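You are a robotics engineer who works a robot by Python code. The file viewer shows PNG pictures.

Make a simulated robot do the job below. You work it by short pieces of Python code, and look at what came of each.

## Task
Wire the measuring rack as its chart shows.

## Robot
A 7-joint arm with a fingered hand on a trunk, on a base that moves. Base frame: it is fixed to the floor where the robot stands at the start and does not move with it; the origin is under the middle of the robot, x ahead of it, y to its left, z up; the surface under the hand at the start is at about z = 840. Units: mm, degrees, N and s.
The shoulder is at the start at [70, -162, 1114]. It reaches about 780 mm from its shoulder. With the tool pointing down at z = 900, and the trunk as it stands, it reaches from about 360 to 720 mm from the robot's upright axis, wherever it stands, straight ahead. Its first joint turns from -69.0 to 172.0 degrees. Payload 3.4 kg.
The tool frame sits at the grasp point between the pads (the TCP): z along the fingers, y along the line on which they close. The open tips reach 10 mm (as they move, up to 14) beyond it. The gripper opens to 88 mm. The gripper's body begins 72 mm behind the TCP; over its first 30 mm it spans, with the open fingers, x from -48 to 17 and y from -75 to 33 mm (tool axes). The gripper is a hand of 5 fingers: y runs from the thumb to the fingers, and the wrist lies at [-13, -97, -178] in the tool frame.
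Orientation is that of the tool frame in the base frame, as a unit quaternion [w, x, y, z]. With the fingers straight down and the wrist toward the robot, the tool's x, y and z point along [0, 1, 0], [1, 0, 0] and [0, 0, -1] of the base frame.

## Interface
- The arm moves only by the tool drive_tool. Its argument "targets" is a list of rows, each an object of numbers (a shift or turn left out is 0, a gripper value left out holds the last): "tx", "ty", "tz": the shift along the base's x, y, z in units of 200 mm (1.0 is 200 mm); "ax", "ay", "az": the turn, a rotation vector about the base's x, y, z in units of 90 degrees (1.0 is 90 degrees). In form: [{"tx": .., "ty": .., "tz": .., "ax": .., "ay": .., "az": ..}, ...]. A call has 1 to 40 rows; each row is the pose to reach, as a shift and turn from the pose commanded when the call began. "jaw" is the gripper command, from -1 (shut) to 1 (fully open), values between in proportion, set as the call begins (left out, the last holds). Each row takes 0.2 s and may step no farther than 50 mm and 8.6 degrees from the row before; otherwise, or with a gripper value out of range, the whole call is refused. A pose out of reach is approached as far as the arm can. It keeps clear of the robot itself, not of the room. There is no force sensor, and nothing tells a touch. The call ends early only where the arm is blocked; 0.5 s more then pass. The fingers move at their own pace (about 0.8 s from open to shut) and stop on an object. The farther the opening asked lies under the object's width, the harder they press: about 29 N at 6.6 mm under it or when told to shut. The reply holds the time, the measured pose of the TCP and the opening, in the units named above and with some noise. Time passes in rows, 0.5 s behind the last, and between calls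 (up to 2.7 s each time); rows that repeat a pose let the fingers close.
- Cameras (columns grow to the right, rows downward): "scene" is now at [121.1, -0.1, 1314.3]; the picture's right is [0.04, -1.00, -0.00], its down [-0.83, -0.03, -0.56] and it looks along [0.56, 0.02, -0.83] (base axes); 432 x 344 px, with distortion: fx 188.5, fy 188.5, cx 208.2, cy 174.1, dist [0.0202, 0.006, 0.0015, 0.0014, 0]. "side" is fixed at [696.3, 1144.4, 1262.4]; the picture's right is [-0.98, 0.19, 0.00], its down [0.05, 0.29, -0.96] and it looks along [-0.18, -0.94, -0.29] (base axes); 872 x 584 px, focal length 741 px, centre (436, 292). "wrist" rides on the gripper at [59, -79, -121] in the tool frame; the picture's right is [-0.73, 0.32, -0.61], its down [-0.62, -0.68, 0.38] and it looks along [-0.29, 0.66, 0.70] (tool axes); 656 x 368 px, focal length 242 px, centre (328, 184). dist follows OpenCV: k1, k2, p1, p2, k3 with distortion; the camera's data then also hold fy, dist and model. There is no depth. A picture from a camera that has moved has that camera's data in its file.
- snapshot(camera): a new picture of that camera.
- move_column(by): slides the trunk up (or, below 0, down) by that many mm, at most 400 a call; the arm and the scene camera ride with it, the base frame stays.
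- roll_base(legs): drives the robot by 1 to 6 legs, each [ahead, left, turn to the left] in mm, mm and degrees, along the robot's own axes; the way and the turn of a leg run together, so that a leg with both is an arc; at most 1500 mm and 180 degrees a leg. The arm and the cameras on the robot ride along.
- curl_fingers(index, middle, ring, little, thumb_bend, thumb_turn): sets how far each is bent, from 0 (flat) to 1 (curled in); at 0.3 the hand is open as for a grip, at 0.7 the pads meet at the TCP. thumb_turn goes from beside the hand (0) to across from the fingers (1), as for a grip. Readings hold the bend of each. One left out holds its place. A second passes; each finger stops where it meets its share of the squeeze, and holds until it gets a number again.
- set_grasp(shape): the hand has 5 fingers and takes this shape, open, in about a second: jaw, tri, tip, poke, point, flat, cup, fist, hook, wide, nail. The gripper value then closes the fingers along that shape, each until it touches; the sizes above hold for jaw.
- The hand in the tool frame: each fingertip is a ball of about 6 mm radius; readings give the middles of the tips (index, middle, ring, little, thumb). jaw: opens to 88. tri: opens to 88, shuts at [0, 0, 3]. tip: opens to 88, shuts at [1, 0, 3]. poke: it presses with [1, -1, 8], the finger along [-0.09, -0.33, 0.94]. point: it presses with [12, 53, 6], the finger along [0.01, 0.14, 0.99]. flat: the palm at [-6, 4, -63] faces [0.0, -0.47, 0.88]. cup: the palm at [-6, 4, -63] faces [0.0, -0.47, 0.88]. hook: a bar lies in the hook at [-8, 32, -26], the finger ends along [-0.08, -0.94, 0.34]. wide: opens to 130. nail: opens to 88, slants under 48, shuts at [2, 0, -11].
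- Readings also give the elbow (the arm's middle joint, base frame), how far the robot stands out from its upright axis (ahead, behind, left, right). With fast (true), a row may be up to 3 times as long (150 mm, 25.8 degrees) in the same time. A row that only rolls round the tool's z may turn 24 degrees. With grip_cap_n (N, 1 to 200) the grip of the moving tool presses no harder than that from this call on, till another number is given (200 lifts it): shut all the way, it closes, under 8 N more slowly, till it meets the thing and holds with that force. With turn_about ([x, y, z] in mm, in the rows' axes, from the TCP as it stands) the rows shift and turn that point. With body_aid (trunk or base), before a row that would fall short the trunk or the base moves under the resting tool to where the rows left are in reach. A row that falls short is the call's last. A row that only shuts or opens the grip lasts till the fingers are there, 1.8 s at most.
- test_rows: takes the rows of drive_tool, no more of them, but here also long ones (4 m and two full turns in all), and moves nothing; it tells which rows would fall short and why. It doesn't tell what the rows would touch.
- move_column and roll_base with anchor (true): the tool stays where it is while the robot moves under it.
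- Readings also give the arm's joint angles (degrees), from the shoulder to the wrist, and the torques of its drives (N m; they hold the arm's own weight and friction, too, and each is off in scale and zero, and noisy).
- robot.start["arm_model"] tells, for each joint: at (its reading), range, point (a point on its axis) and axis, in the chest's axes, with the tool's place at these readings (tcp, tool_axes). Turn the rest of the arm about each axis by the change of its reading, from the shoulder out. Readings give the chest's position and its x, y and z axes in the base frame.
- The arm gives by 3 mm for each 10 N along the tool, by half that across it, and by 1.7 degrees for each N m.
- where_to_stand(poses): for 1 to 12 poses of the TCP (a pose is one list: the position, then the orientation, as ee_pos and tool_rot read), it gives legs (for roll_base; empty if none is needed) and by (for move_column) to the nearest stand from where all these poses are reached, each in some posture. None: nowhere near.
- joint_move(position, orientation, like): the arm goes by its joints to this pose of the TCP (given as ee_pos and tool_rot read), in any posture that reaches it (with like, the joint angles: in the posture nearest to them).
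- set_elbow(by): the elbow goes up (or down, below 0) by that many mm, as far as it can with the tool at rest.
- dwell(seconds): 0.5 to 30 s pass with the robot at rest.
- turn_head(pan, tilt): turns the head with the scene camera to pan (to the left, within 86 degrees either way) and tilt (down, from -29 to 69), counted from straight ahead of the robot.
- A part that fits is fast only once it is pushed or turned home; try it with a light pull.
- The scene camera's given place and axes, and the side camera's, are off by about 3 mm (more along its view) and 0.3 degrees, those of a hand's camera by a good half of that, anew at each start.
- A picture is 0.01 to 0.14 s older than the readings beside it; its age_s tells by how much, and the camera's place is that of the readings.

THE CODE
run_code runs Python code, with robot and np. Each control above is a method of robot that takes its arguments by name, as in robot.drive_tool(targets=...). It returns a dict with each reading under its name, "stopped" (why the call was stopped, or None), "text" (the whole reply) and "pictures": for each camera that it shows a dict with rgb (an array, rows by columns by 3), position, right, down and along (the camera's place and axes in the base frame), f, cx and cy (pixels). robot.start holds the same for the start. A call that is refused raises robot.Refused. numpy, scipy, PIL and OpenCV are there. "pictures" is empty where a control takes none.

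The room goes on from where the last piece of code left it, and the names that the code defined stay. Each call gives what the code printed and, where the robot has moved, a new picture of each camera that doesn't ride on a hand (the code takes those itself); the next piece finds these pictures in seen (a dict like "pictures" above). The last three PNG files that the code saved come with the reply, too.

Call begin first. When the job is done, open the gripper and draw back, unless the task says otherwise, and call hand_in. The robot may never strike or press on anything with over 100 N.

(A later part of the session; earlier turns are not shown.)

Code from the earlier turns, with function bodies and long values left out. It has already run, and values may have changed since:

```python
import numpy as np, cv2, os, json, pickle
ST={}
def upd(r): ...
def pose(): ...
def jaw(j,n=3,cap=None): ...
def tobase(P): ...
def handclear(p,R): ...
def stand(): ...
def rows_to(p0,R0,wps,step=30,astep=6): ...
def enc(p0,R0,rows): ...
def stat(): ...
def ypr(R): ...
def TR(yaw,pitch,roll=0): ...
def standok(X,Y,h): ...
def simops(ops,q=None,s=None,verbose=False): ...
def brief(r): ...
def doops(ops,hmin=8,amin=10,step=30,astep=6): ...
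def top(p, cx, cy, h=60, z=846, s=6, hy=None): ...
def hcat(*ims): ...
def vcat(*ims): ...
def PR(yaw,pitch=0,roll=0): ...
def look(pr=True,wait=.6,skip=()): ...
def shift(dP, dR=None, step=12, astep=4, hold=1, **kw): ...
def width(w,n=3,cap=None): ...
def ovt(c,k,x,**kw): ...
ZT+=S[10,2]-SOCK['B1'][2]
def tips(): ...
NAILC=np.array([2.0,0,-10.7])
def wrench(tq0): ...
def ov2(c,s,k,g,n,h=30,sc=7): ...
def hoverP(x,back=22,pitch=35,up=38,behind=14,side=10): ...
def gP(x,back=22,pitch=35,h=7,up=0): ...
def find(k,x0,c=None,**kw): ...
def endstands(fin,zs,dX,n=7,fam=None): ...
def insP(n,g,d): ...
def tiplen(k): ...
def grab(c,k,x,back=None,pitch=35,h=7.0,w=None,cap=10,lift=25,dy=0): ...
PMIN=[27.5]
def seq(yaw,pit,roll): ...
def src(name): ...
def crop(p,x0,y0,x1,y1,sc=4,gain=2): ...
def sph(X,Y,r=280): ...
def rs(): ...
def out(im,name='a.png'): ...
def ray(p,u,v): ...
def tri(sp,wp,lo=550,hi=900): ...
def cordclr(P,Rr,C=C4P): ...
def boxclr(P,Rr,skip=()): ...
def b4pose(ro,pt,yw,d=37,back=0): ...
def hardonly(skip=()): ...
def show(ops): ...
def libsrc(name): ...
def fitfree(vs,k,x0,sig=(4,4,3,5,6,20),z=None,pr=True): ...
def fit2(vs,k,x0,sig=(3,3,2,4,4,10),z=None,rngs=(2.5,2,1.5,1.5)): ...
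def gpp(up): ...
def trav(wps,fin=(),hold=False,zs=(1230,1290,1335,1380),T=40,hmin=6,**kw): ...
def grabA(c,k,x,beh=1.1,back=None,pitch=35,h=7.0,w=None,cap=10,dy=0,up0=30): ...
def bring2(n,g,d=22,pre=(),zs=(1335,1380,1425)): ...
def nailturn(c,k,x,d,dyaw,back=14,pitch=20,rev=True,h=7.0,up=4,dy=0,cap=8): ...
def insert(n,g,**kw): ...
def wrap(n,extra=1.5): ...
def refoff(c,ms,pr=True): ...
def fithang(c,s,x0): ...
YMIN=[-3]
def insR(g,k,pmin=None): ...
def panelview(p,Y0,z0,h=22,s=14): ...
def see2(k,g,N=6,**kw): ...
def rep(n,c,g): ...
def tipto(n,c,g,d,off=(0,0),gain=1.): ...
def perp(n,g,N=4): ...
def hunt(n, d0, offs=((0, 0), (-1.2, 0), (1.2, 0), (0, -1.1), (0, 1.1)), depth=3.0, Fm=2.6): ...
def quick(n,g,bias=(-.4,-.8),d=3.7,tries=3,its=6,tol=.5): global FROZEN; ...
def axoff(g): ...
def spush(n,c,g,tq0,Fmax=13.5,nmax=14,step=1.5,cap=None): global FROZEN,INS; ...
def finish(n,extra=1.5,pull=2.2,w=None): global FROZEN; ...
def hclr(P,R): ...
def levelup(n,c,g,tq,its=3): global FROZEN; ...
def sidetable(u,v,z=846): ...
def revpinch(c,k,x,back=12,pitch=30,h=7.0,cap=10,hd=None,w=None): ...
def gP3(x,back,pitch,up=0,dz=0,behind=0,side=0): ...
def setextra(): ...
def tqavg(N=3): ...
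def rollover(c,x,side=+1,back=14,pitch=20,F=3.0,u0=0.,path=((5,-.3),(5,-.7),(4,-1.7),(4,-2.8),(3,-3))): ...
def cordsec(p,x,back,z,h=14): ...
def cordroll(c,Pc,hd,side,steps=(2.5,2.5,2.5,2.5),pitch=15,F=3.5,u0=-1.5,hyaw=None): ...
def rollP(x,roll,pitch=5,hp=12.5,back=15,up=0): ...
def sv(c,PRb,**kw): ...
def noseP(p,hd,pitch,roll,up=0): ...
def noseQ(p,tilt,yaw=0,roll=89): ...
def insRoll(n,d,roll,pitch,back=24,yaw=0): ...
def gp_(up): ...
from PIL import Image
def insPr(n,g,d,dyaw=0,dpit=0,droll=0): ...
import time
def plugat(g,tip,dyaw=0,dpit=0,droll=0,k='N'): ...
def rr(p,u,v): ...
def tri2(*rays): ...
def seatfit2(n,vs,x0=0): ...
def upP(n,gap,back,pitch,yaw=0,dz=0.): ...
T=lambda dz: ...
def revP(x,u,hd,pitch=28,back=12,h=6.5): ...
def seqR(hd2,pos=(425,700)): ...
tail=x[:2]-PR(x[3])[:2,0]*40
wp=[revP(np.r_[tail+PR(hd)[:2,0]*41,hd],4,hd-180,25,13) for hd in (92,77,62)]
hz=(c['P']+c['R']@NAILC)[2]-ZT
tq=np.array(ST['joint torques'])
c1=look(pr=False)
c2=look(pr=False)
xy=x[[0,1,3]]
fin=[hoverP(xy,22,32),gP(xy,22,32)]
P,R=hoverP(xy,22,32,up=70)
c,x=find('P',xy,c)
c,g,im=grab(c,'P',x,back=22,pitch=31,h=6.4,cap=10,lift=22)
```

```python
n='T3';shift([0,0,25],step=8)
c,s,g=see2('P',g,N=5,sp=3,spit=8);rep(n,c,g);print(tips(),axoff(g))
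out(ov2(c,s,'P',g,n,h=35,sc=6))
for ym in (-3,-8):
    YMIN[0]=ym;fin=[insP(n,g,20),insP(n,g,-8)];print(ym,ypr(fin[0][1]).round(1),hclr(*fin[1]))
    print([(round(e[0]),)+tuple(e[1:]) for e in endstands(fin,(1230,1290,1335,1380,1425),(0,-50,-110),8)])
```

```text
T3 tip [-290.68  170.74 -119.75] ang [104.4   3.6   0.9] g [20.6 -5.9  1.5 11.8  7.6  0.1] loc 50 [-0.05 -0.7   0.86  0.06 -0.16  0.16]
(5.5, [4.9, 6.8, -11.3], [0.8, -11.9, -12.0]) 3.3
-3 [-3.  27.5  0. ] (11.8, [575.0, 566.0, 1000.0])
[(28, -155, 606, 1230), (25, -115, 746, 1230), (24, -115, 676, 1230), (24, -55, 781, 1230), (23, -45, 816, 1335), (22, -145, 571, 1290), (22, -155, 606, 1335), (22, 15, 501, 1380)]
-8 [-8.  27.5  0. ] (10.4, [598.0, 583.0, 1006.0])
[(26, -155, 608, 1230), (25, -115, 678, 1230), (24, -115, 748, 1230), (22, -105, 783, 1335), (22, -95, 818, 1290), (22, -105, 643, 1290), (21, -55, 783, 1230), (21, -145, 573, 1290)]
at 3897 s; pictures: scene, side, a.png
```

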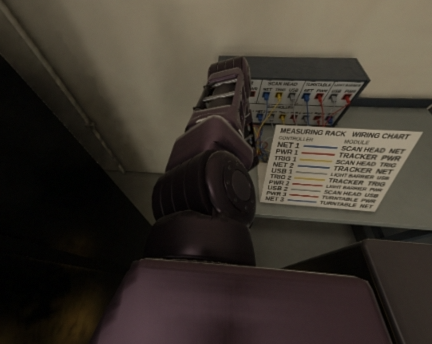

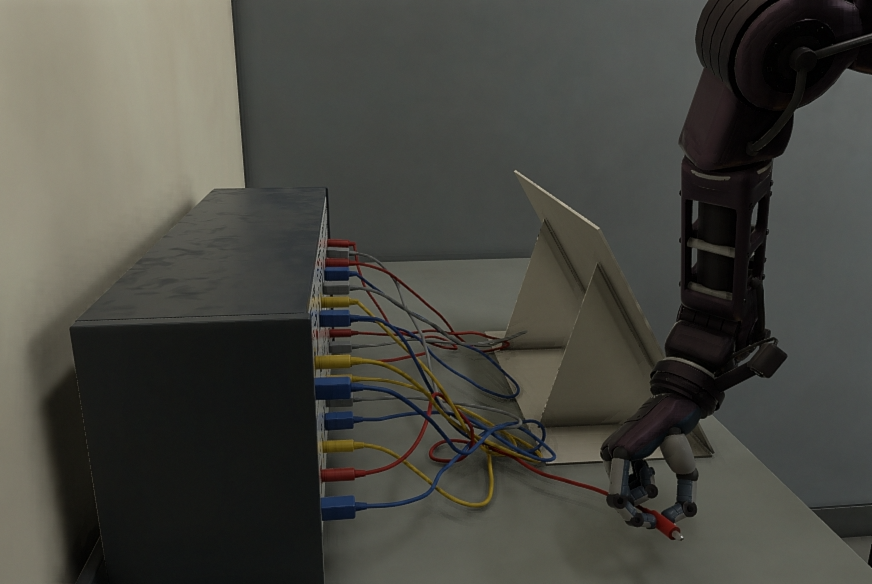

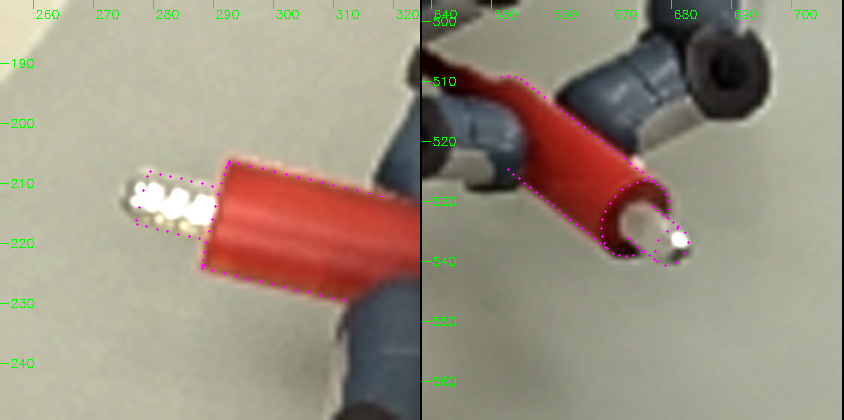

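```python
YMIN[0]=-12;fin=[insP(n,g,20),insP(n,g,-8)];print(ypr(fin[0][1]).round(1),hclr(*fin[1]))
for st in [(-155,608,1230),(-145,573,1290),(-105,643,1290),(-115,678,1230),(-45,592,1290),(-45,592,1380),(15,501,1380),(15,501,1335),(5,505,1425),(25,440,1380),(-166,616,1330),(-120,560,1230),(-90,600,1230)]:
  for order in (0,1):
    v1=([400,670,930],TR(60,31));v2=([450,620,990],TR(25,30));v3=([520,560,1040],TR(0,29))
    if order==0: ops=[('go',v1,v2),('anchor',*st[:2]),('acol',st[2]),('go',v3,([575,540,1030],TR(-10,28)))]
    else: ops=[('go',v1,v2,v3),('anchor',*st[:2]),('acol',st[2]),('go',([575,540,1030],TR(-10,28)))]
    if not standok(st[0],st[1],90): print(st,'nok');break
    r=simops(ops)
    if r['ok']:
        r2=simops([('go',*fin)],q=r['q'],s=r['s']);print(st,order,r['mm'],r['arm'],r['hand'],r['leg'],r2['ok'],r2['mm'],r2['arm'],r2['q'])
    else: print(st,order,'no',r['q'])
```

```text
[-11.7  27.5   0. ] (8.3, [598.0, 583.0, 1006.0])
(-155, 608, 1230) 0 1 60 31 158 True 1 68 [-65. 102. -72.  41.   5.  47. -62.]
(-155, 608, 1230) 1 1 60 31 158 True 31 68 [-13. 101. -94.  41. -35.  50. -47.]
(-145, 573, 1290) 0 1 60 31 158 True 1 68 [-65.  98. -45.  41. -32.  47. -40.]
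(-145, 573, 1290) 1 1 60 31 158 True 30 68 [-27.  95. -68.  40. -51.  51. -34.]
(-105, 643, 1290) 0 1 60 31 102 True 1 68 [-65. 103. -67.  61.  -3.  27. -56.]
(-105, 643, 1290) 1 1 60 31 102 True 7 68 [-59. 103. -70.  61.  -9.  27. -52.]
(-115, 678, 1230) 0 13 60 30 107 True 37 68 [ -27.  104. -103.   60.   -5.   30.  -63.]
(-115, 678, 1230) 1 1 60 31 107 True 33 68 [  -1.  107. -114.   60.  -32.   33.  -47.]
(-45, 592, 1290) 0 1 60 31 57 True 1 68 [-65. 117. -66.  85.  -8.  16. -46.]
(-45, 592, 1290) 1 no [-65. 120. -66.  97.  29.  -3. -89.]
(-45, 592, 1380) 0 8 60 30 57 False 1 70 [  -0.   97.  -92.   74.   94.  -39. -171.]
(-45, 592, 1380) 1 no [-65. 120. -66.  97.  29.  -3. -89.]
(15, 501, 1380) 0 no [ -65.  107.  -11.  135.   43.  -80. -116.]
(15, 501, 1380) 1 no [-62. 120. -66.  97. -98.   5.  38.]
(15, 501, 1335) 0 1 60 31 52 True 14 68 [ -40.  114.  -53.   96.   99.  -40. -158.]
(15, 501, 1335) 1 no [-62. 120. -66.  97. -98.   5.  38.]
(5, 505, 1425) 0 no [ -65.  104.  -12.  133.   41.  -80. -119.]
(5, 505, 1425) 1 no [-64. 121. -65.  96. -94.   3.  35.]
(25, 440, 1380) 0 no [ -65.  116.   -1.  134.   57.  -80. -118.]
(25, 440, 1380) 1 1 60 31 89 True 1 68 [-65. 114. -25.  87. -75.  45.  23.]
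(-166, 616, 1330) 0 1 60 30 167 False 8 80 [-39.  76. -15.  20. -90.  61. -41.]
(-166, 616, 1330) 1 1 60 30 167 False 7 80 [-39.  76. -15.  20. -90.  62. -41.]
(-120, 560, 1230) 0 1 60 31 139 True 1 68 [-65. 115. -72.  62.   6.  38. -59.]
(-120, 560, 1230) 1 1 60 31 139 True 31 68 [-14. 110. -81.  62. -54.  48. -28.]
(-90, 600, 1230) 0 6 60 31 97 True 1 68 [-65. 117. -78.  74.  19.  29. -72.]
(-90, 600, 1230) 1 1 60 31 97 True 1 68 [-65. 117. -78.  74.  19.  29. -72.]
at 3897 s; pictures: none, as the robot has not moved
```

```python
v1=([400,670,930],TR(60,31));v2=([450,620,990],TR(25,30));v3=([520,560,1040],TR(0,29))
print(brief(simops([('go',v1),('go',v2),('go',v3)],verbose=True)))
rng=np.random.default_rng(1);res=[];t0=time.time()
ST_=[(-155,608,1230),(-145,573,1290),(-115,678,1230),(-120,560,1230),(15,501,1335),(-105,643,1290),(-45,592,1335),(-90,540,1290),(-10,520,1335),(-125,545,1260)]
while time.time()-t0<50:
    st=ST_[rng.integers(len(ST_))];ops=[];cur=stand().copy()
    vs=[(np.array(v[0])+rng.uniform(-1,1,3)*[15,15,8],TR(y+rng.uniform(-10,10),p+rng.uniform(-5,8),rng.uniform(-8,8))) for v,y,p in((v1,60,31),(v2,25,30),(v3,0,29))]
    ia,ic=rng.integers(0,4,2);mid=rng.random()<.6;im_=rng.integers(0,4)
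    for i in range(4):
        if mid and i==min(im_,ia):
            m=(rng.uniform(-170,-60),rng.uniform(520,700))
            if standok(m[0],m[1],90): ops.append(('anchor',*m))
        if i==ia: ops.append(('anchor',*st[:2]))
        if i==ic: ops.append(('acol',st[2]))
        if i<3: ops.append(('go',vs[i]))
    ops.append(('go',([575,540,1030],TR(-10,28))))
    r=simops(ops)
    if not r['ok'] or r['leg']<35 or r['hand']<10: continue
    r2=simops([('go',*fin)],q=r['q'],s=r['s'])
    if not r2['ok']: continue
    res.append((min(r['mm'],18)+min(r2['mm'],25)*.6+min(r['arm'],35)/4+min(abs(r2['q'][5]),30)*.2-len(ops)*.3,ops,r,r2))
res.sort(key=lambda a:-a[0]);print(len(res))
def pops(ops): return [(o[0],np.round(o[1][0]).tolist(),ypr(o[1][1]).round(0).tolist()) if o[0]=='go' else (o[0],)+tuple(round(v) for v in o[1:]) for o in ops]
for a in res[:4]: print(round(a[0],1),pops(a[1]),a[2]['mm'],a[2]['arm'],a[3]['mm'],a[3]['q'])
```

```text
go True [400. 670. 930.] [ -42.   96.  -63.  110.  -13.  -64. -120.] 13 60 58
   go True [450. 620. 990.] [ -42.  111.  -66.  109.   19.  -39. -109.] 13 60 58
   go True [ 520.  560. 1040.] [-65. 116. -66.  88. -22.   4. -39.] 1 60 58
{'ok': True, 'mm': 1, 'arm': 60, 'hand': 58, 'leg': 999, 'q': array([-65., 116., -66.,  88., -22.,   4., -39.]), 'me': 1, 's': array([-166.,  616.,   90., 1330.])}
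205
41.0 [('go', [396.0, 683.0, 925.0], [69.0, 26.0, -5.0]), ('go', [451.0, 613.0, 994.0], [27.0, 28.0, -1.0]), ('anchor', -115, 678), ('acol', 1230), ('go', [505.0, 572.0, 1033.0], [-4.0, 36.0, 0.0]), ('go', [575, 540, 1030], [-10.0, 28.0, 0.0])] 13 65 29 [-36. 104. -98.  60.   4.  30. -69.]
39.6 [('go', [398.0, 655.0, 936.0], [52.0, 37.0, 4.0]), ('acol', 1230), ('go', [456.0, 617.0, 990.0], [30.0, 35.0, -6.0]), ('anchor', -122, 630), ('anchor', -115, 678), ('go', [532.0, 559.0, 1042.0], [4.0, 31.0, -3.0]), ('go', [575, 540, 1030], [-10.0, 28.0, 0.0])] 12 56 38 [ -23.  105. -105.   60.   -9.   31.  -61.]
37.6 [('go', [395.0, 664.0, 927.0], [69.0, 32.0, 6.0]), ('acol', 1230), ('go', [459.0, 629.0, 994.0], [21.0, 36.0, -0.0]), ('anchor', -163, 574), ('go', [510.0, 553.0, 1040.0], [-0.0, 37.0, 2.0]), ('anchor', -115, 678), ('go', [575, 540, 1030], [-10.0, 28.0, 0.0])] 10 54 26 [-40. 104. -97.  60.   7.  31. -70.]
37.6 [('go', [402.0, 659.0, 934.0], [60.0, 38.0, 1.0]), ('go', [441.0, 609.0, 982.0], [33.0, 37.0, -6.0]), ('acol', 1230), ('go', [525.0, 554.0, 1046.0], [9.0, 30.0, -2.0]), ('anchor', -72, 692), ('anchor', -115, 678), ('go', [575, 540, 1030], [-10.0, 28.0, 0.0])] 10 55 26 [-40. 104. -97.  60.   7.  31. -70.]
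at 3897 s; pictures: none, as the robot has not moved
```

```python
ops=res[0][1]
doops(ops[:1],step=12,astep=4);print(tips())
doops(ops[1:2],step=12,astep=4);print(tips());stat()
c,s,g=see2('P',g,N=5,sp=3,spit=8,syaw=6);rep(n,c,g);print(tips(),axoff(g))
out(ov2(c,s,'P',g,n,h=35,sc=6))
```

```text
(5.4, [5.0, 6.3, -11.5], [0.8, -11.9, -12.0])
(4.2, [3.5, 7.8, -9.7], [0.8, -11.9, -11.4])
t 3901.1 P [452.4 614.6 992.2] ypr [26.6 28.5 -0.9] q [ -39.  111.  -70.  110.   18.  -39. -111.] elb [ 293.  749. 1392.] w 4.2 stand [-166.  617.   90. 1330.] clr ('chart', 130.4)
T3 tip [-171.45   93.11  -10.63] ang [33.6  6.9 -0.1] g [21.1 -4.   0.2  7.  13.6  0.1] loc 102 [-0.13  0.17  0.28 -0.04  0.04 -0.07]
(4.2, [3.5, 7.8, -9.7], [0.8, -11.9, -11.4]) 2.9
at 3902 s; pictures: scene, side, a.png
```

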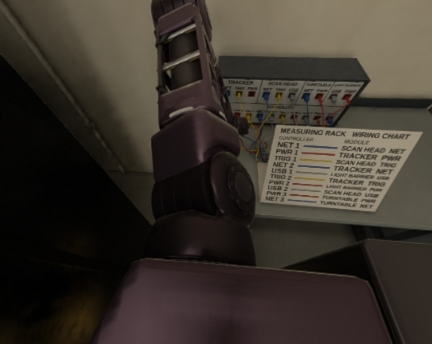

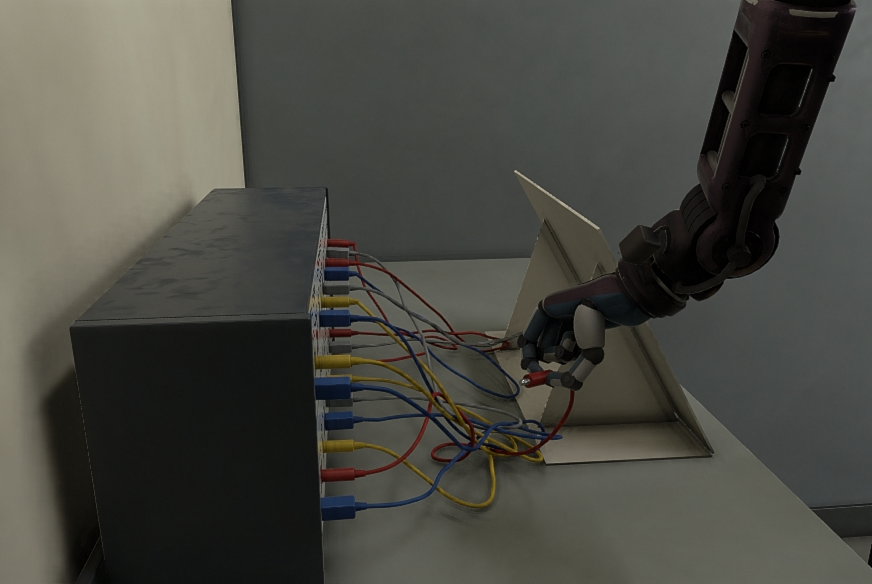

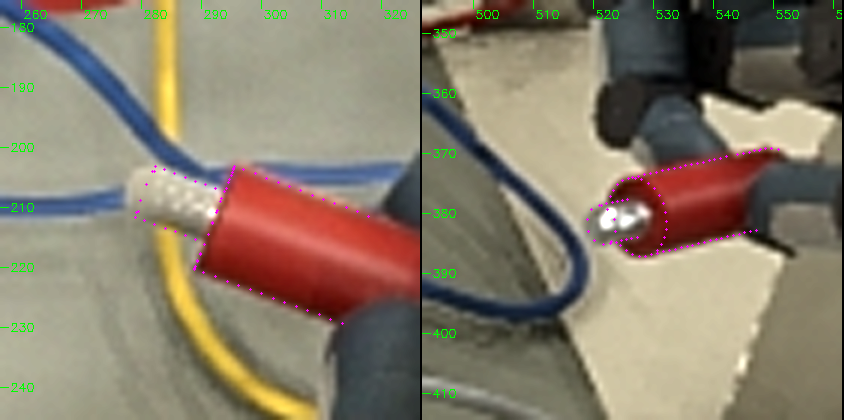

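```python
xy=[405,680,62]
P1,R1=gP([440,650,45],22,28,up=45);P2,R2=gP(xy,22,28,up=6)
p0,R0=pose();rows=rows_to(p0,R0,[(tobase(P1),R1),(tobase(P2),R2)],28,7)
upd(robot.drive_tool(targets=enc(p0,R0,rows),jaw=-1.,grip_cap_n=6));print(tips());stat()
c=look(pr=False)
Image.fromarray(np.clip(c['rgb']*1.6,0,255).astype(np.uint8)).resize((1312,736),Image.LANCZOS).save('/tmp/a1.png')
```

```text
(4.7, [3.5, 7.8, -9.7], [-0.3, -13.2, -11.0])
t 3903.7 P [395.7 662.4 843.7] ypr [62.2 28.1 -0.1] q [ -36.   79.  -60.   93.  -13.  -58. -134.] elb [ 294.  649. 1253.] w 4.7 stand [-166.  616.   90. 1330.] clr ('chart', 88.3)
at 3904 s; pictures: scene, side, a1.png
```

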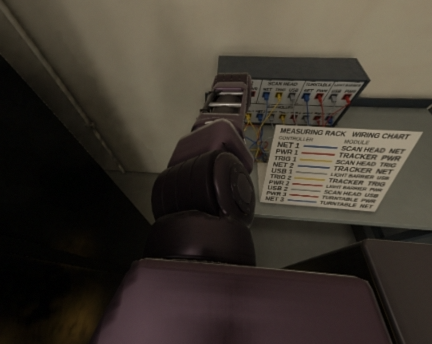

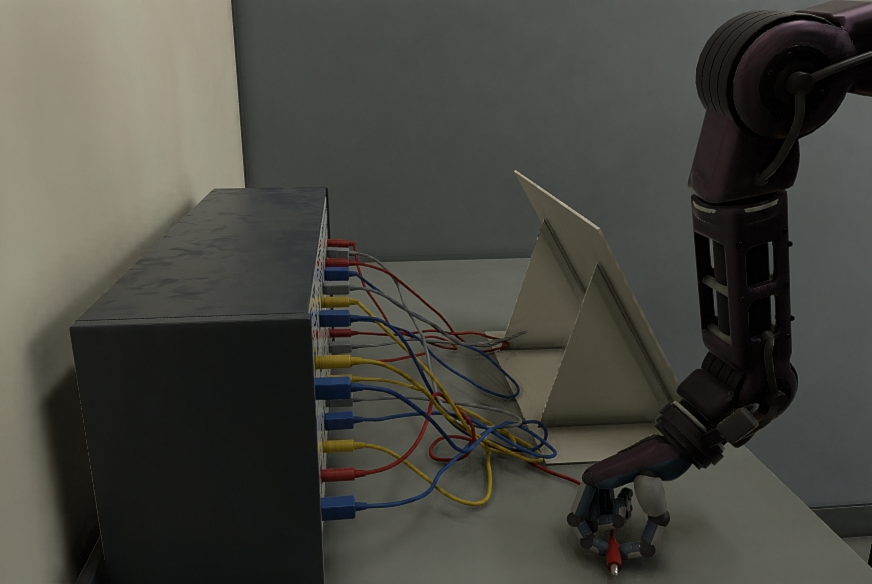

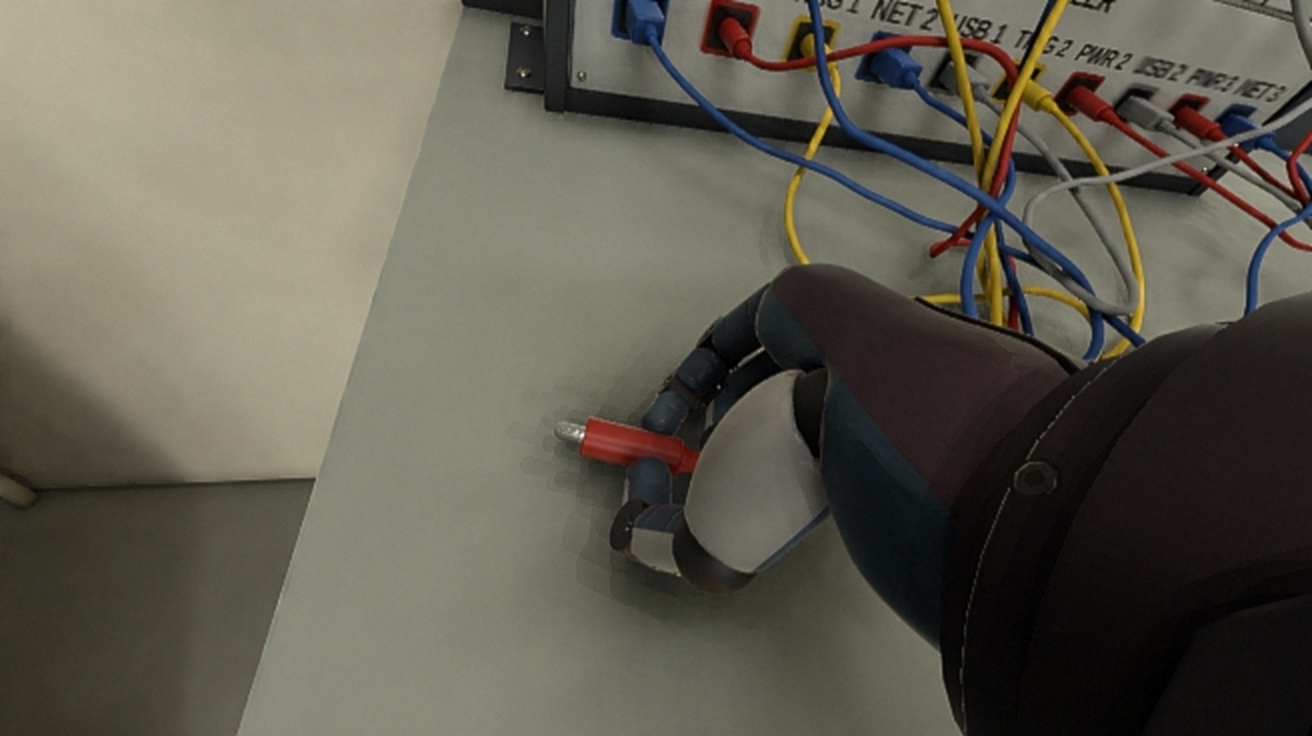

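```python
jaw(-1,2,cap=3);tq=np.array(ST['joint torques'])
for i in range(9):
    c=look(pr=False,wait=.3);hz=(c['P']+c['R']@NAILC)[2]-ZT;F=wrench(tq);print(round(hz,1),F.round(1),tips(),c['n'])
    if F[2]<-5.5 or hz<4.5: break
    shift([0,0,-2 if hz>9.5 else -1.2],step=2)
c,s,g=see2('P',g,N=4,sp=3,spit=10,syaw=6);rep(n,c,g);print(axoff(g))
out(ov2(c,s,'P',g,n,h=35,sc=6))
```

```text
Traceback (most recent call last):
  File "code502", line 4, in <module>
    c=look(pr=False,wait=.3);hz=(c['P']+c['R']@NAILC)[2]-ZT;F=wrench(tq);print(round(hz,1),F.round(1),tips(),c['n'])
Refused: 0.3 is not a number from 0.5 to 30
at 3905 s; pictures: scene, side
```

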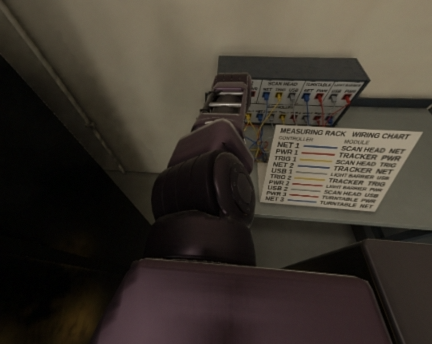

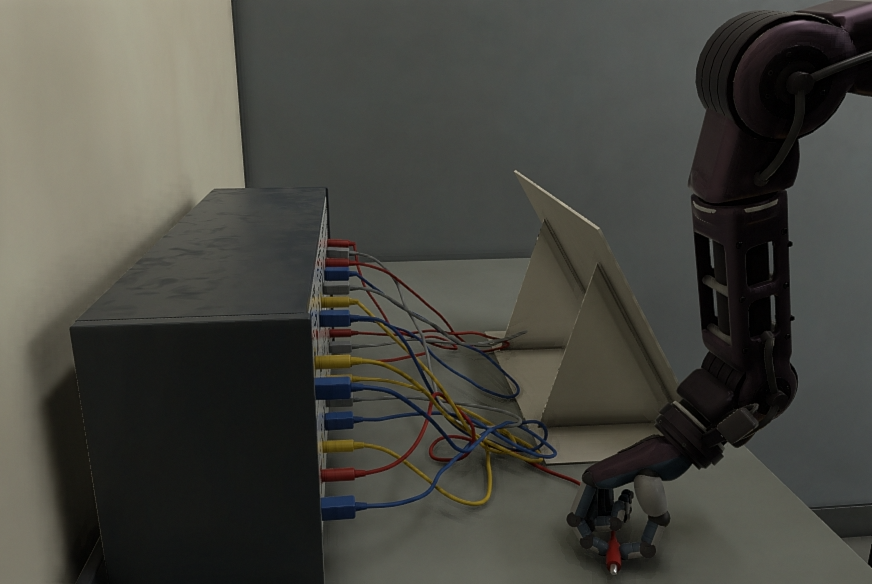

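```python
tq=np.array(ST['joint torques'])
for i in range(9):
    c=look(pr=False,wait=.5);hz=(c['P']+c['R']@NAILC)[2]-ZT;F=wrench(tq);print(round(hz,1),F.round(1),tips(),c['n'])
    if F[2]<-5.5 or hz<4.5: break
    shift([0,0,-2 if hz>9.5 else -1.2],step=2)
c,s,g=see2('P',g,N=4,sp=3,spit=10,syaw=6);rep(n,c,g);print(axoff(g))
out(ov2(c,s,'P',g,n,h=35,sc=6))
```

```text
14.1 [ 0.8  0.1 -1.1] (5.8, [3.5, 7.8, -9.7], [1.5, -13.1, -11.4]) 21
12.1 [ 0.4  0.1 -0. ] (5.9, [3.5, 7.8, -9.7], [1.5, -13.1, -11.4]) 18
10.1 [0.  0.2 0.2] (5.9, [3.5, 7.8, -9.7], [1.5, -13.1, -11.4]) 16
8.0 [ 0.2  0.2 -0.4] (5.9, [3.5, 7.8, -9.7], [1.4, -12.7, -12.2]) 13
7.5 [ 0.2  0.1 -2.1] (6.0, [3.5, 7.8, -9.7], [1.4, -12.7, -12.2]) 14
6.6 [ 0.6  0.2 -4.5] (7.1, [2.3, 6.6, -10.9], [1.4, -12.7, -12.2]) 13
6.3 [ 0.6 -0.6 -7.2] (7.2, [2.3, 6.6, -10.9], [1.4, -12.7, -12.2]) 13
T3 tip [-242.68  151.44 -170.  ] ang [68.  -0.8  0.8] g [20.5 -4.9  0.8  6.1  6.   0.1] loc 12 [ 0.91 -0.61  0.41  0.06 -0.08  0.  ]
1.6
at 3913 s; pictures: scene, side, a.png
```

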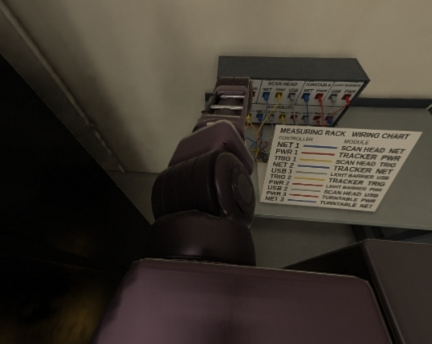

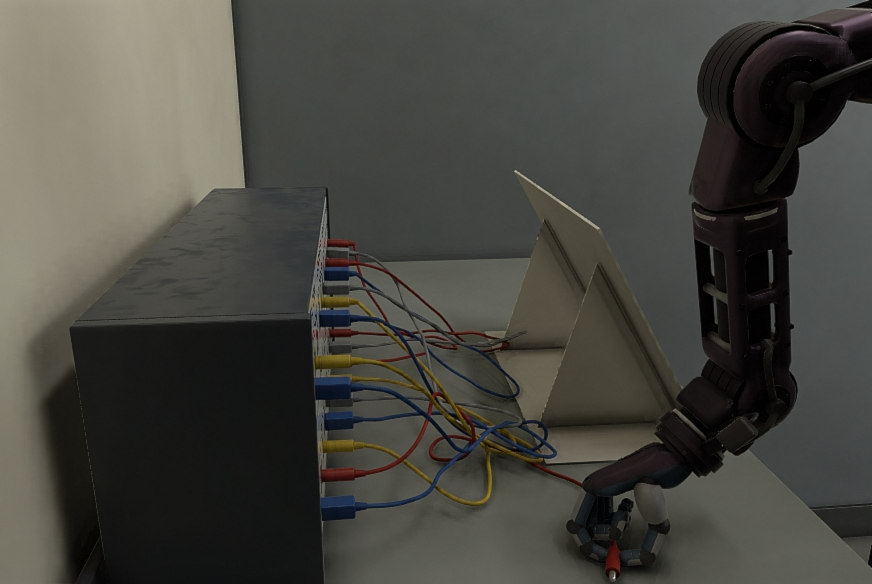

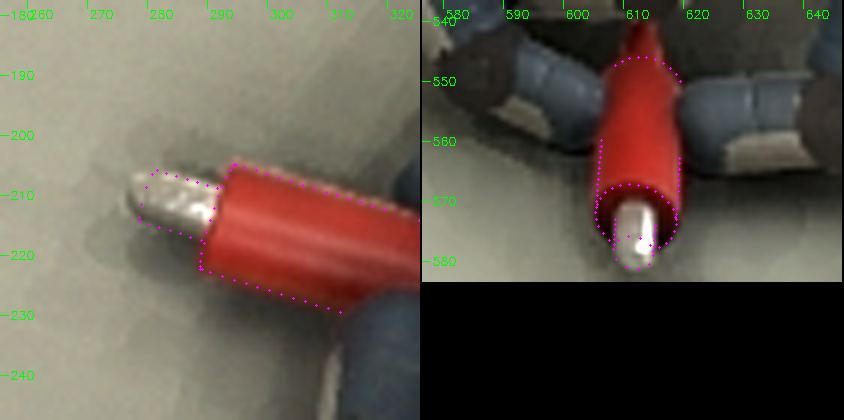

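```python
jaw(-1,2,cap=6);print(tips())
shift([0,0,12],step=4);print(tips())
ops=[('go',([425,650,925],TR(48,28)),([455,605,990],TR(25,28)))]
doops(ops,step=16,astep=5);print(tips());stat()
c,s,g=see2('P',g,N=4,sp=3,spit=8,syaw=6);rep(n,c,g);print(tips(),axoff(g))
out(ov2(c,s,'P',g,n,h=35,sc=6))
YMIN[0]=-10;fin=[insP(n,g,20),insP(n,g,-8)];print(ypr(fin[0][1]).round(1),hclr(*fin[1]))
ops=[('anchor',-115,678),('acol',1230),('go',([510,570,1033],TR(-2,34)),([575,540,1028],TR(-7,27)))]
r=simops(ops+[('go',*fin)],verbose=True);print(brief(r))
```

```text
(7.1, [2.3, 6.6, -10.9], [1.4, -12.7, -12.2])
(5.7, [2.3, 6.6, -10.9], [-0.6, -11.4, -11.8])
(5.7, [2.3, 6.6, -10.9], [-1.6, -11.5, -12.2])
t 3917.3 P [454.2 603.7 990.8] ypr [24.9 27.8 -0.2] q [ -40.  111.  -70.  109.   17.  -36. -108.] elb [ 292.  748. 1388.] w 5.7 stand [-165.  616.   90. 1331.] clr ('chart', 121.4)
T3 tip [-171.3    84.43  -12.44] ang [36.2  4.1  1.3] g [19.6 -6.   0.1 11.5 11.3  0.1] loc 102 [ 0.37 -0.52  0.3  -0.11  0.07 -0.04]
(5.7, [2.3, 6.6, -10.9], [-1.6, -11.5, -12.2]) 2.9
[-10.  25.   0.] (9.6, [598.0, 583.0, 1006.0])
   anchor True [453. 603. 996.] [-37. 105. -83. 117.   1. -48. -95.] 27 121 81
   acol True [453. 603. 996.] [-34. 122. -97. 127. -16. -43. -80.] 17 121 81
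   go True [ 575.  540. 1028.] [ -28.  116. -103.   83.   -3.   15.  -71.] 17 121 29
   go True [ 626.  535. 1006.] [ -27.  104. -104.   58.   -0.   32.  -70.] 17 66 6
{'ok': True, 'mm': 17, 'arm': 66, 'hand': 6, 'leg': 107, 'q': array([ -27.,  104., -104.,   58.,   -0.,   32.,  -70.]), 'me': 39, 's': array([-115.,  678.,   90., 1230.])}
at 3918 s; pictures: scene, side, a.png
```

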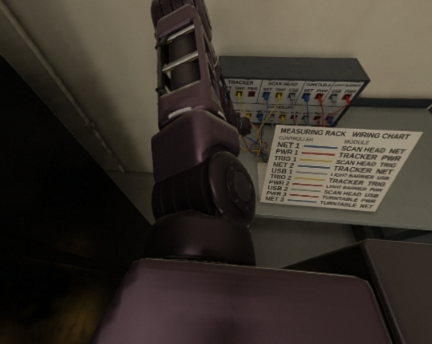

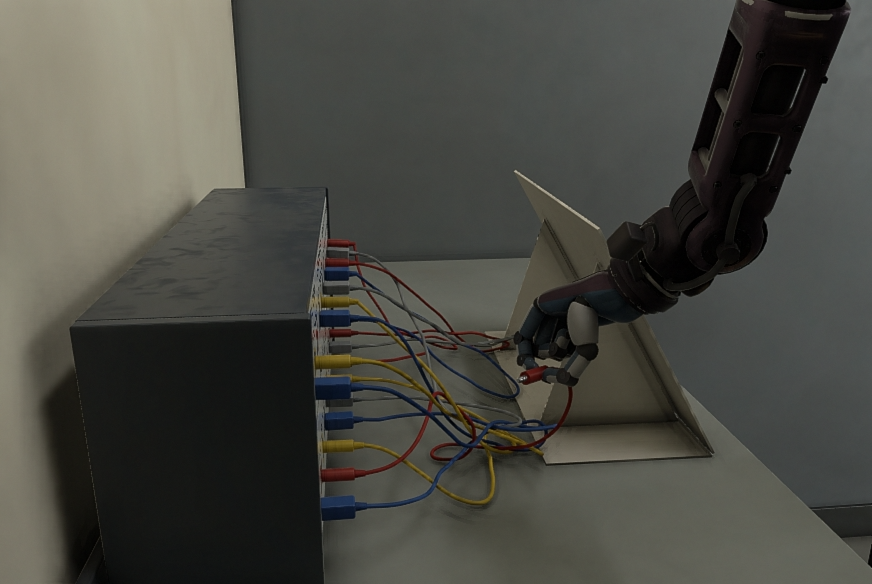

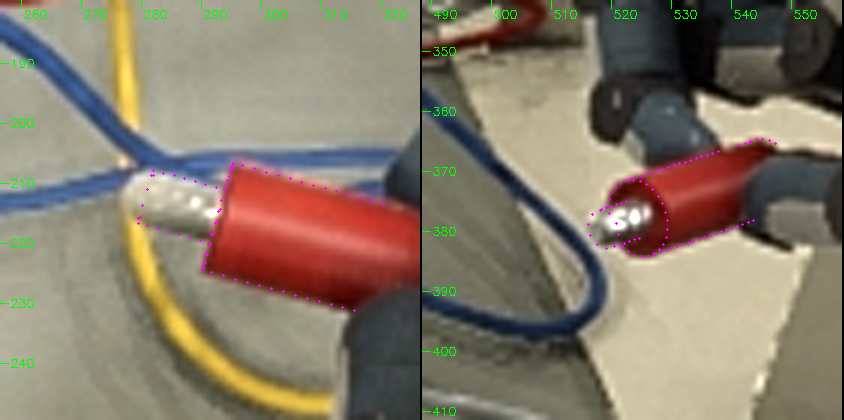

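```python
for op in ops:
    doops([op],step=16,astep=5,hmin=4);print(op[0],tips())
    if tips()[0]<4.3: break
stat()
c,s,g=see2('P',g,N=4,sp=3,spit=8,syaw=6);rep(n,c,g);print(tips(),axoff(g))
out(ov2(c,s,'P',g,n,h=35,sc=6))
```

```text
anchor (5.7, [2.3, 6.6, -10.9], [-1.6, -11.5, -12.2])
acol (6.1, [2.3, 6.6, -10.9], [-1.6, -11.5, -12.2])
go (6.1, [2.3, 6.6, -10.9], [-1.6, -11.5, -12.2])
t 3925.1 P [ 575.   538.3 1028.3] ypr [-7.1 27.2 -0.1] q [ -28.  116. -103.   84.   -3.   15.  -70.] elb [ 333.  794. 1331.] w 6.1 stand [-115.  679.   90. 1228.] clr ('rack', 129.8)
T3 tip [-42.78   6.37  25.27] ang [3.  5.  1.3] g [20.3 -6.3 -1.2 10.3 12.8  0.1] loc 105 [-0.61 -0.02  0.02 -0.1   0.05  0.05]
(6.1, [2.3, 6.6, -10.9], [-1.6, -11.5, -12.2]) 2.0
at 3926 s; pictures: scene, side, a.png
```

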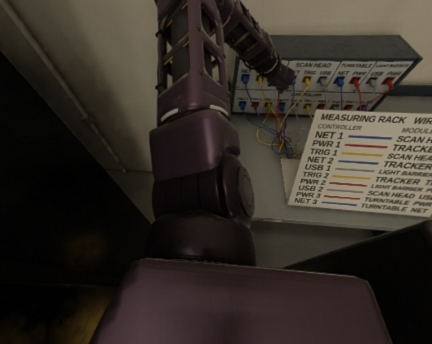

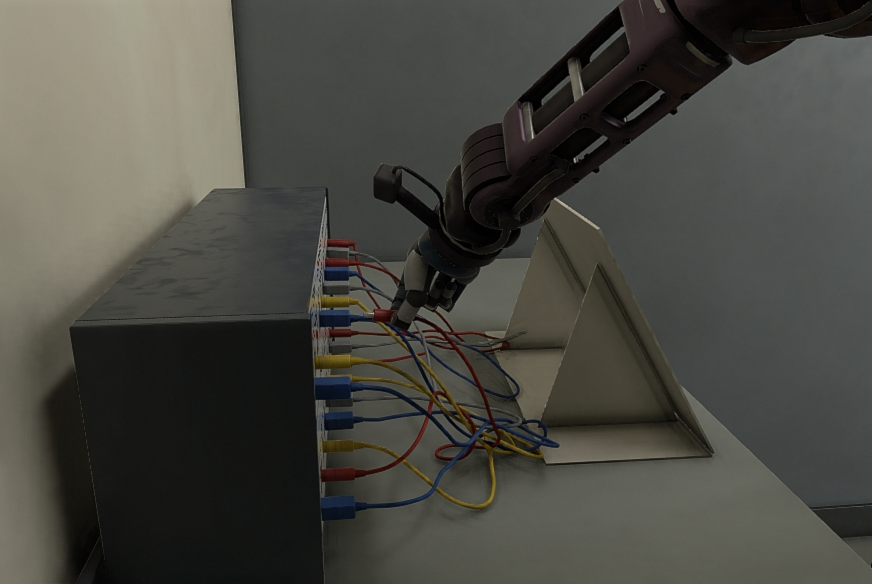

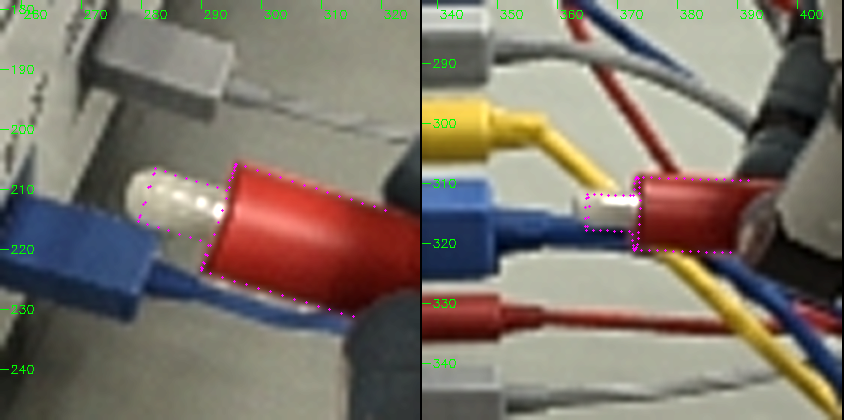

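```python
hardonly();PMIN[0]=24
P,R=insP(n,g,-7.5);print(ypr(R).round(1),hclr(P,R),{k_:round(v) for k_,v in handclear(tobase(P),R).items()})
doops([('go',insP(n,g,18))],step=12,astep=4,hmin=4)
c,s,g=see2('P',g,N=3);rep(n,c,g);print(tips())
tipto(n,c,g,6.5)
c,s,g,res,tq=quick(n,g,bias=(-.1,-.3),d=4.0,tries=2);print(res,tips(),axoff(g))
out(ov2(c,s,'P',g,n,h=35,sc=6))
```

```text
[-10.  24.   0.] (9.3, [601.0, 583.0, 1006.0]) {'chart': 191, 'rack': 16, 'table': 173, 'back': 180, 'right': 939}
T3 tip [-18.44   1.52  -0.59] ang [1.3 2.4 2.2] g [20.6 -7.  -1.9 11.3 13.6  0.1] loc 74 [ 0.88  0.14 -0.09 -0.05  0.13 -0.06]
(6.0, [2.3, 6.6, -10.9], [-1.6, -11.5, -12.2])
  tip [-6.4  0.8 -0.2] ang [1.5 3. ] loc 23 w 6.0
  tip [-4.5  0.3  0.1] ang [1.7 3.4] loc 17 w 6.0
 try [ 0.3 -0.9 -1.2] [-0.4  0.3  0.8]
 try [ 0.8 -0.2 -0.1] [0.5 0.6 1.3]
in (6.0, [2.3, 6.6, -10.9], [-1.6, -11.5, -12.2]) 2.3
at 3933 s; pictures: scene, side, a.png
```

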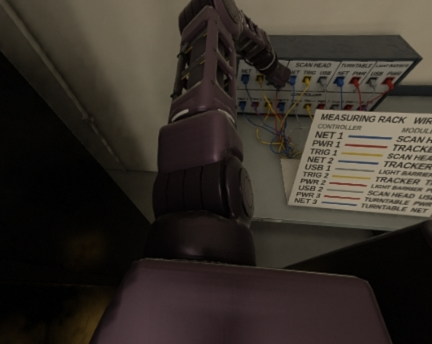

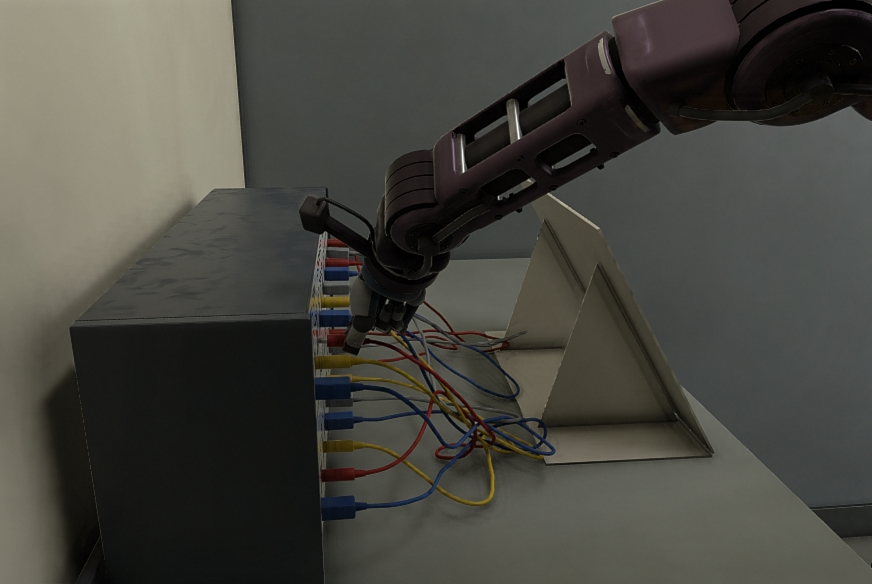

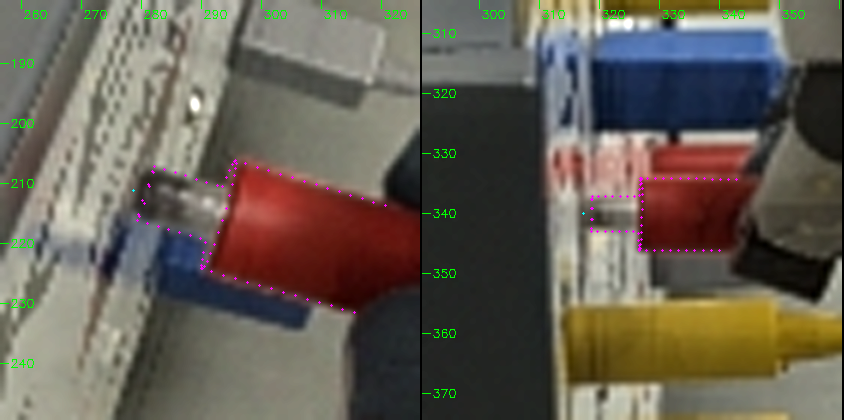

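```python
print(tiplen('P'))
c,g=levelup(n,c,g,tq,its=1)
c,s,g,res=spush(n,c,g,tq,Fmax=4,nmax=5,step=1.3)
rep(n,c,g);print(tips())
out(ov2(c,s,'P',g,n,h=35,sc=7))
```

```text
9.5
  lev [1.6 1.5] tip [1.4 1.1 0.6] ang [2.5 3.5] F [2.2 0.2 0.7] w 6.0 o 1.5
1.2(3,0,0 w6.0 o1.7) 2.4(3,0,1 w6.0 o1.7) 2.6(5,1,0 w6.1 o2.7)
force
T3 tip [ 2.56 -0.71 -0.19] ang [2.6 3.5 2.6] g [18.7 -6.4 -1.9 12.6 14.6  0.1] loc 0 [ 0.3   0.04 -0.65 -0.03  0.02  0.1 ]
(6.1, [2.3, 6.6, -10.9], [-1.7, -11.9, -12.3])
at 3937 s; pictures: scene, side, a.png
```

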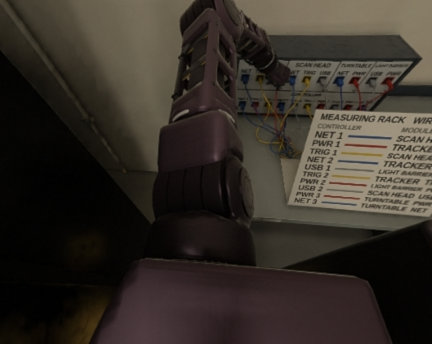

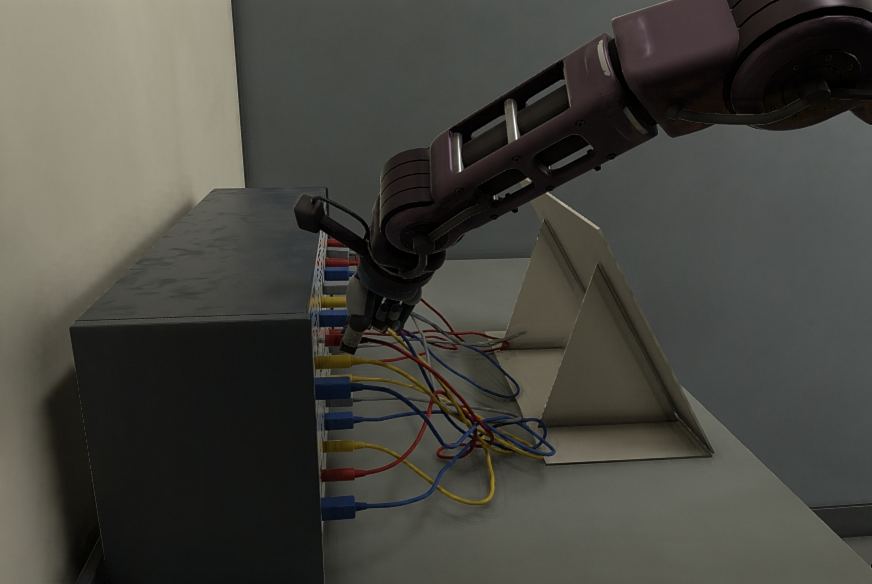

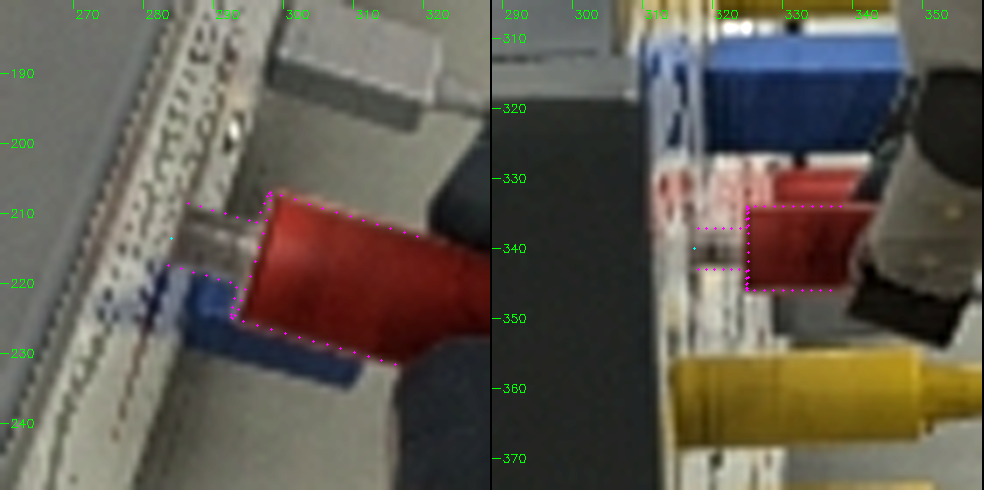

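```python
c,g=levelup(n,c,g,tq,its=2)
jaw(-1,2,cap=9);print(tips())
c,s,g,res=spush(n,c,g,tq,Fmax=6.5,nmax=4,step=1.2)
rep(n,c,g);print(tips())
out(ov2(c,s,'P',g,n,h=35,sc=7))
```

```text
lev [1.3 1. ] tip [ 2.5  0.1 -0.1] ang [-1.5  0.5] F [3.4 0.8 1. ] w 5.4 o 2.7
  lev [-0.8 -0.5] tip [2.9 0.1 0. ] ang [-1.   0.2] F [5.  0.2 0.6] w 5.4 o 2.8
(5.0, [4.8, 7.3, -10.3], [-1.6, -11.4, -11.7])
3.9(6,1,0 w5.4 o0.3) 3.6(8,-0,0 w5.6 o1.3)
force
T3 tip [ 3.57  0.31 -0.01] ang [-0.4 -0.4  2. ] g [17.7 -5.9 -2.7  9.5 10.9  0.1] loc 0 [ 0.3   0.04 -0.65 -0.03  0.02  0.1 ]
(5.6, [4.4, 7.1, -11.0], [-0.7, -12.3, -11.5])
at 3943 s; pictures: scene, side, a.png
```

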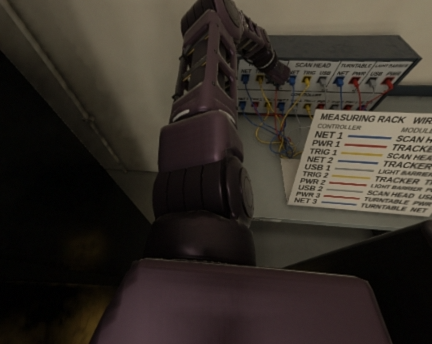

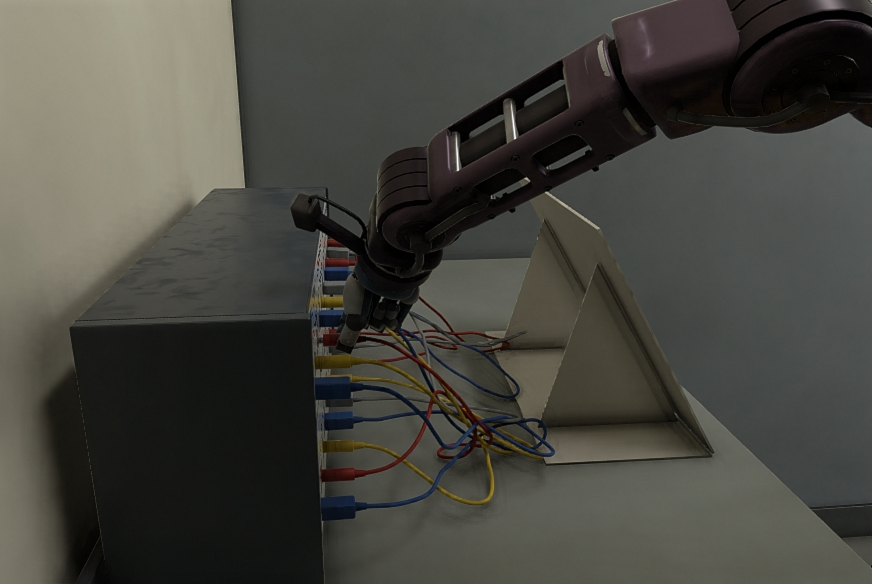

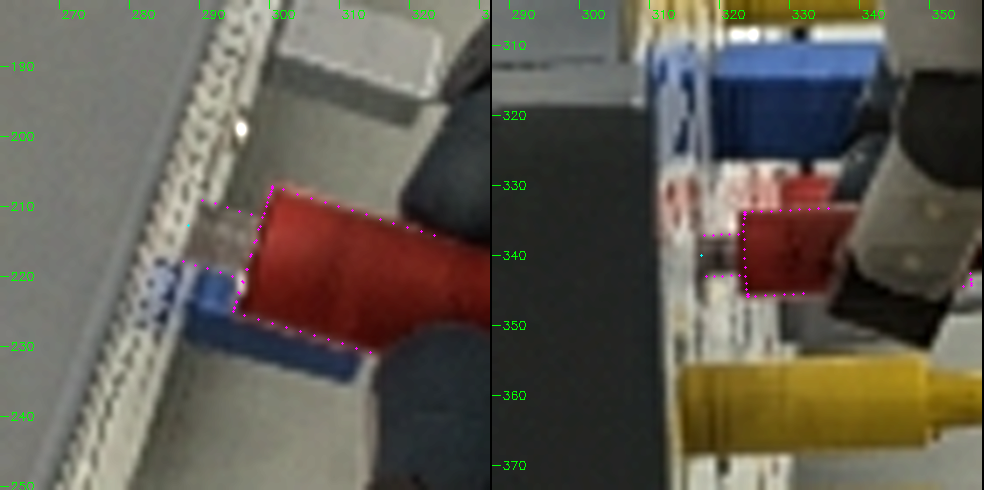

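```python
jaw(-1,2,cap=13);print(tips())
c,s,g,res=spush(n,c,g,tq,Fmax=10.5,nmax=3,step=1.3)
if res not in('lost',):
    jaw(-1,2,cap=17);print(tips())
    c,s,g,res=spush(n,c,g,tq,Fmax=16,nmax=8,step=1.4)
rep(n,c,g);print(tips())
out(ov2(c,s,'P',g,n,h=35,sc=7))
```

```text
(5.7, [2.3, 7.0, -10.8], [-0.7, -12.3, -11.5])
3.7(8,-0,1 w5.7 o2.3) 4.7(9,-1,1 w6.0 o1.6) 4.8(10,-1,1 w6.0 o1.6)
steps
(5.0, [2.3, 7.0, -10.8], [-1.4, -11.0, -12.4])
5.5(11,-0,1 w5.0 o2.1) 8.2(8,0,1 w4.9 o2.7) 9.7(9,-0,2 w5.0 o0.8) 9.7(10,-0,2 w5.1 o0.8)
home
T3 tip [ 9.67 -0.31  0.04] ang [0.1 0.3 2.1] g [16.5 -5.4 -3.6 10.1 11.6  0.1] loc 0 [ 0.3   0.04 -0.65 -0.03  0.02  0.1 ]
(5.1, [2.3, 7.0, -10.8], [-1.3, -11.0, -12.1])
at 3951 s; pictures: scene, side, a.png
```

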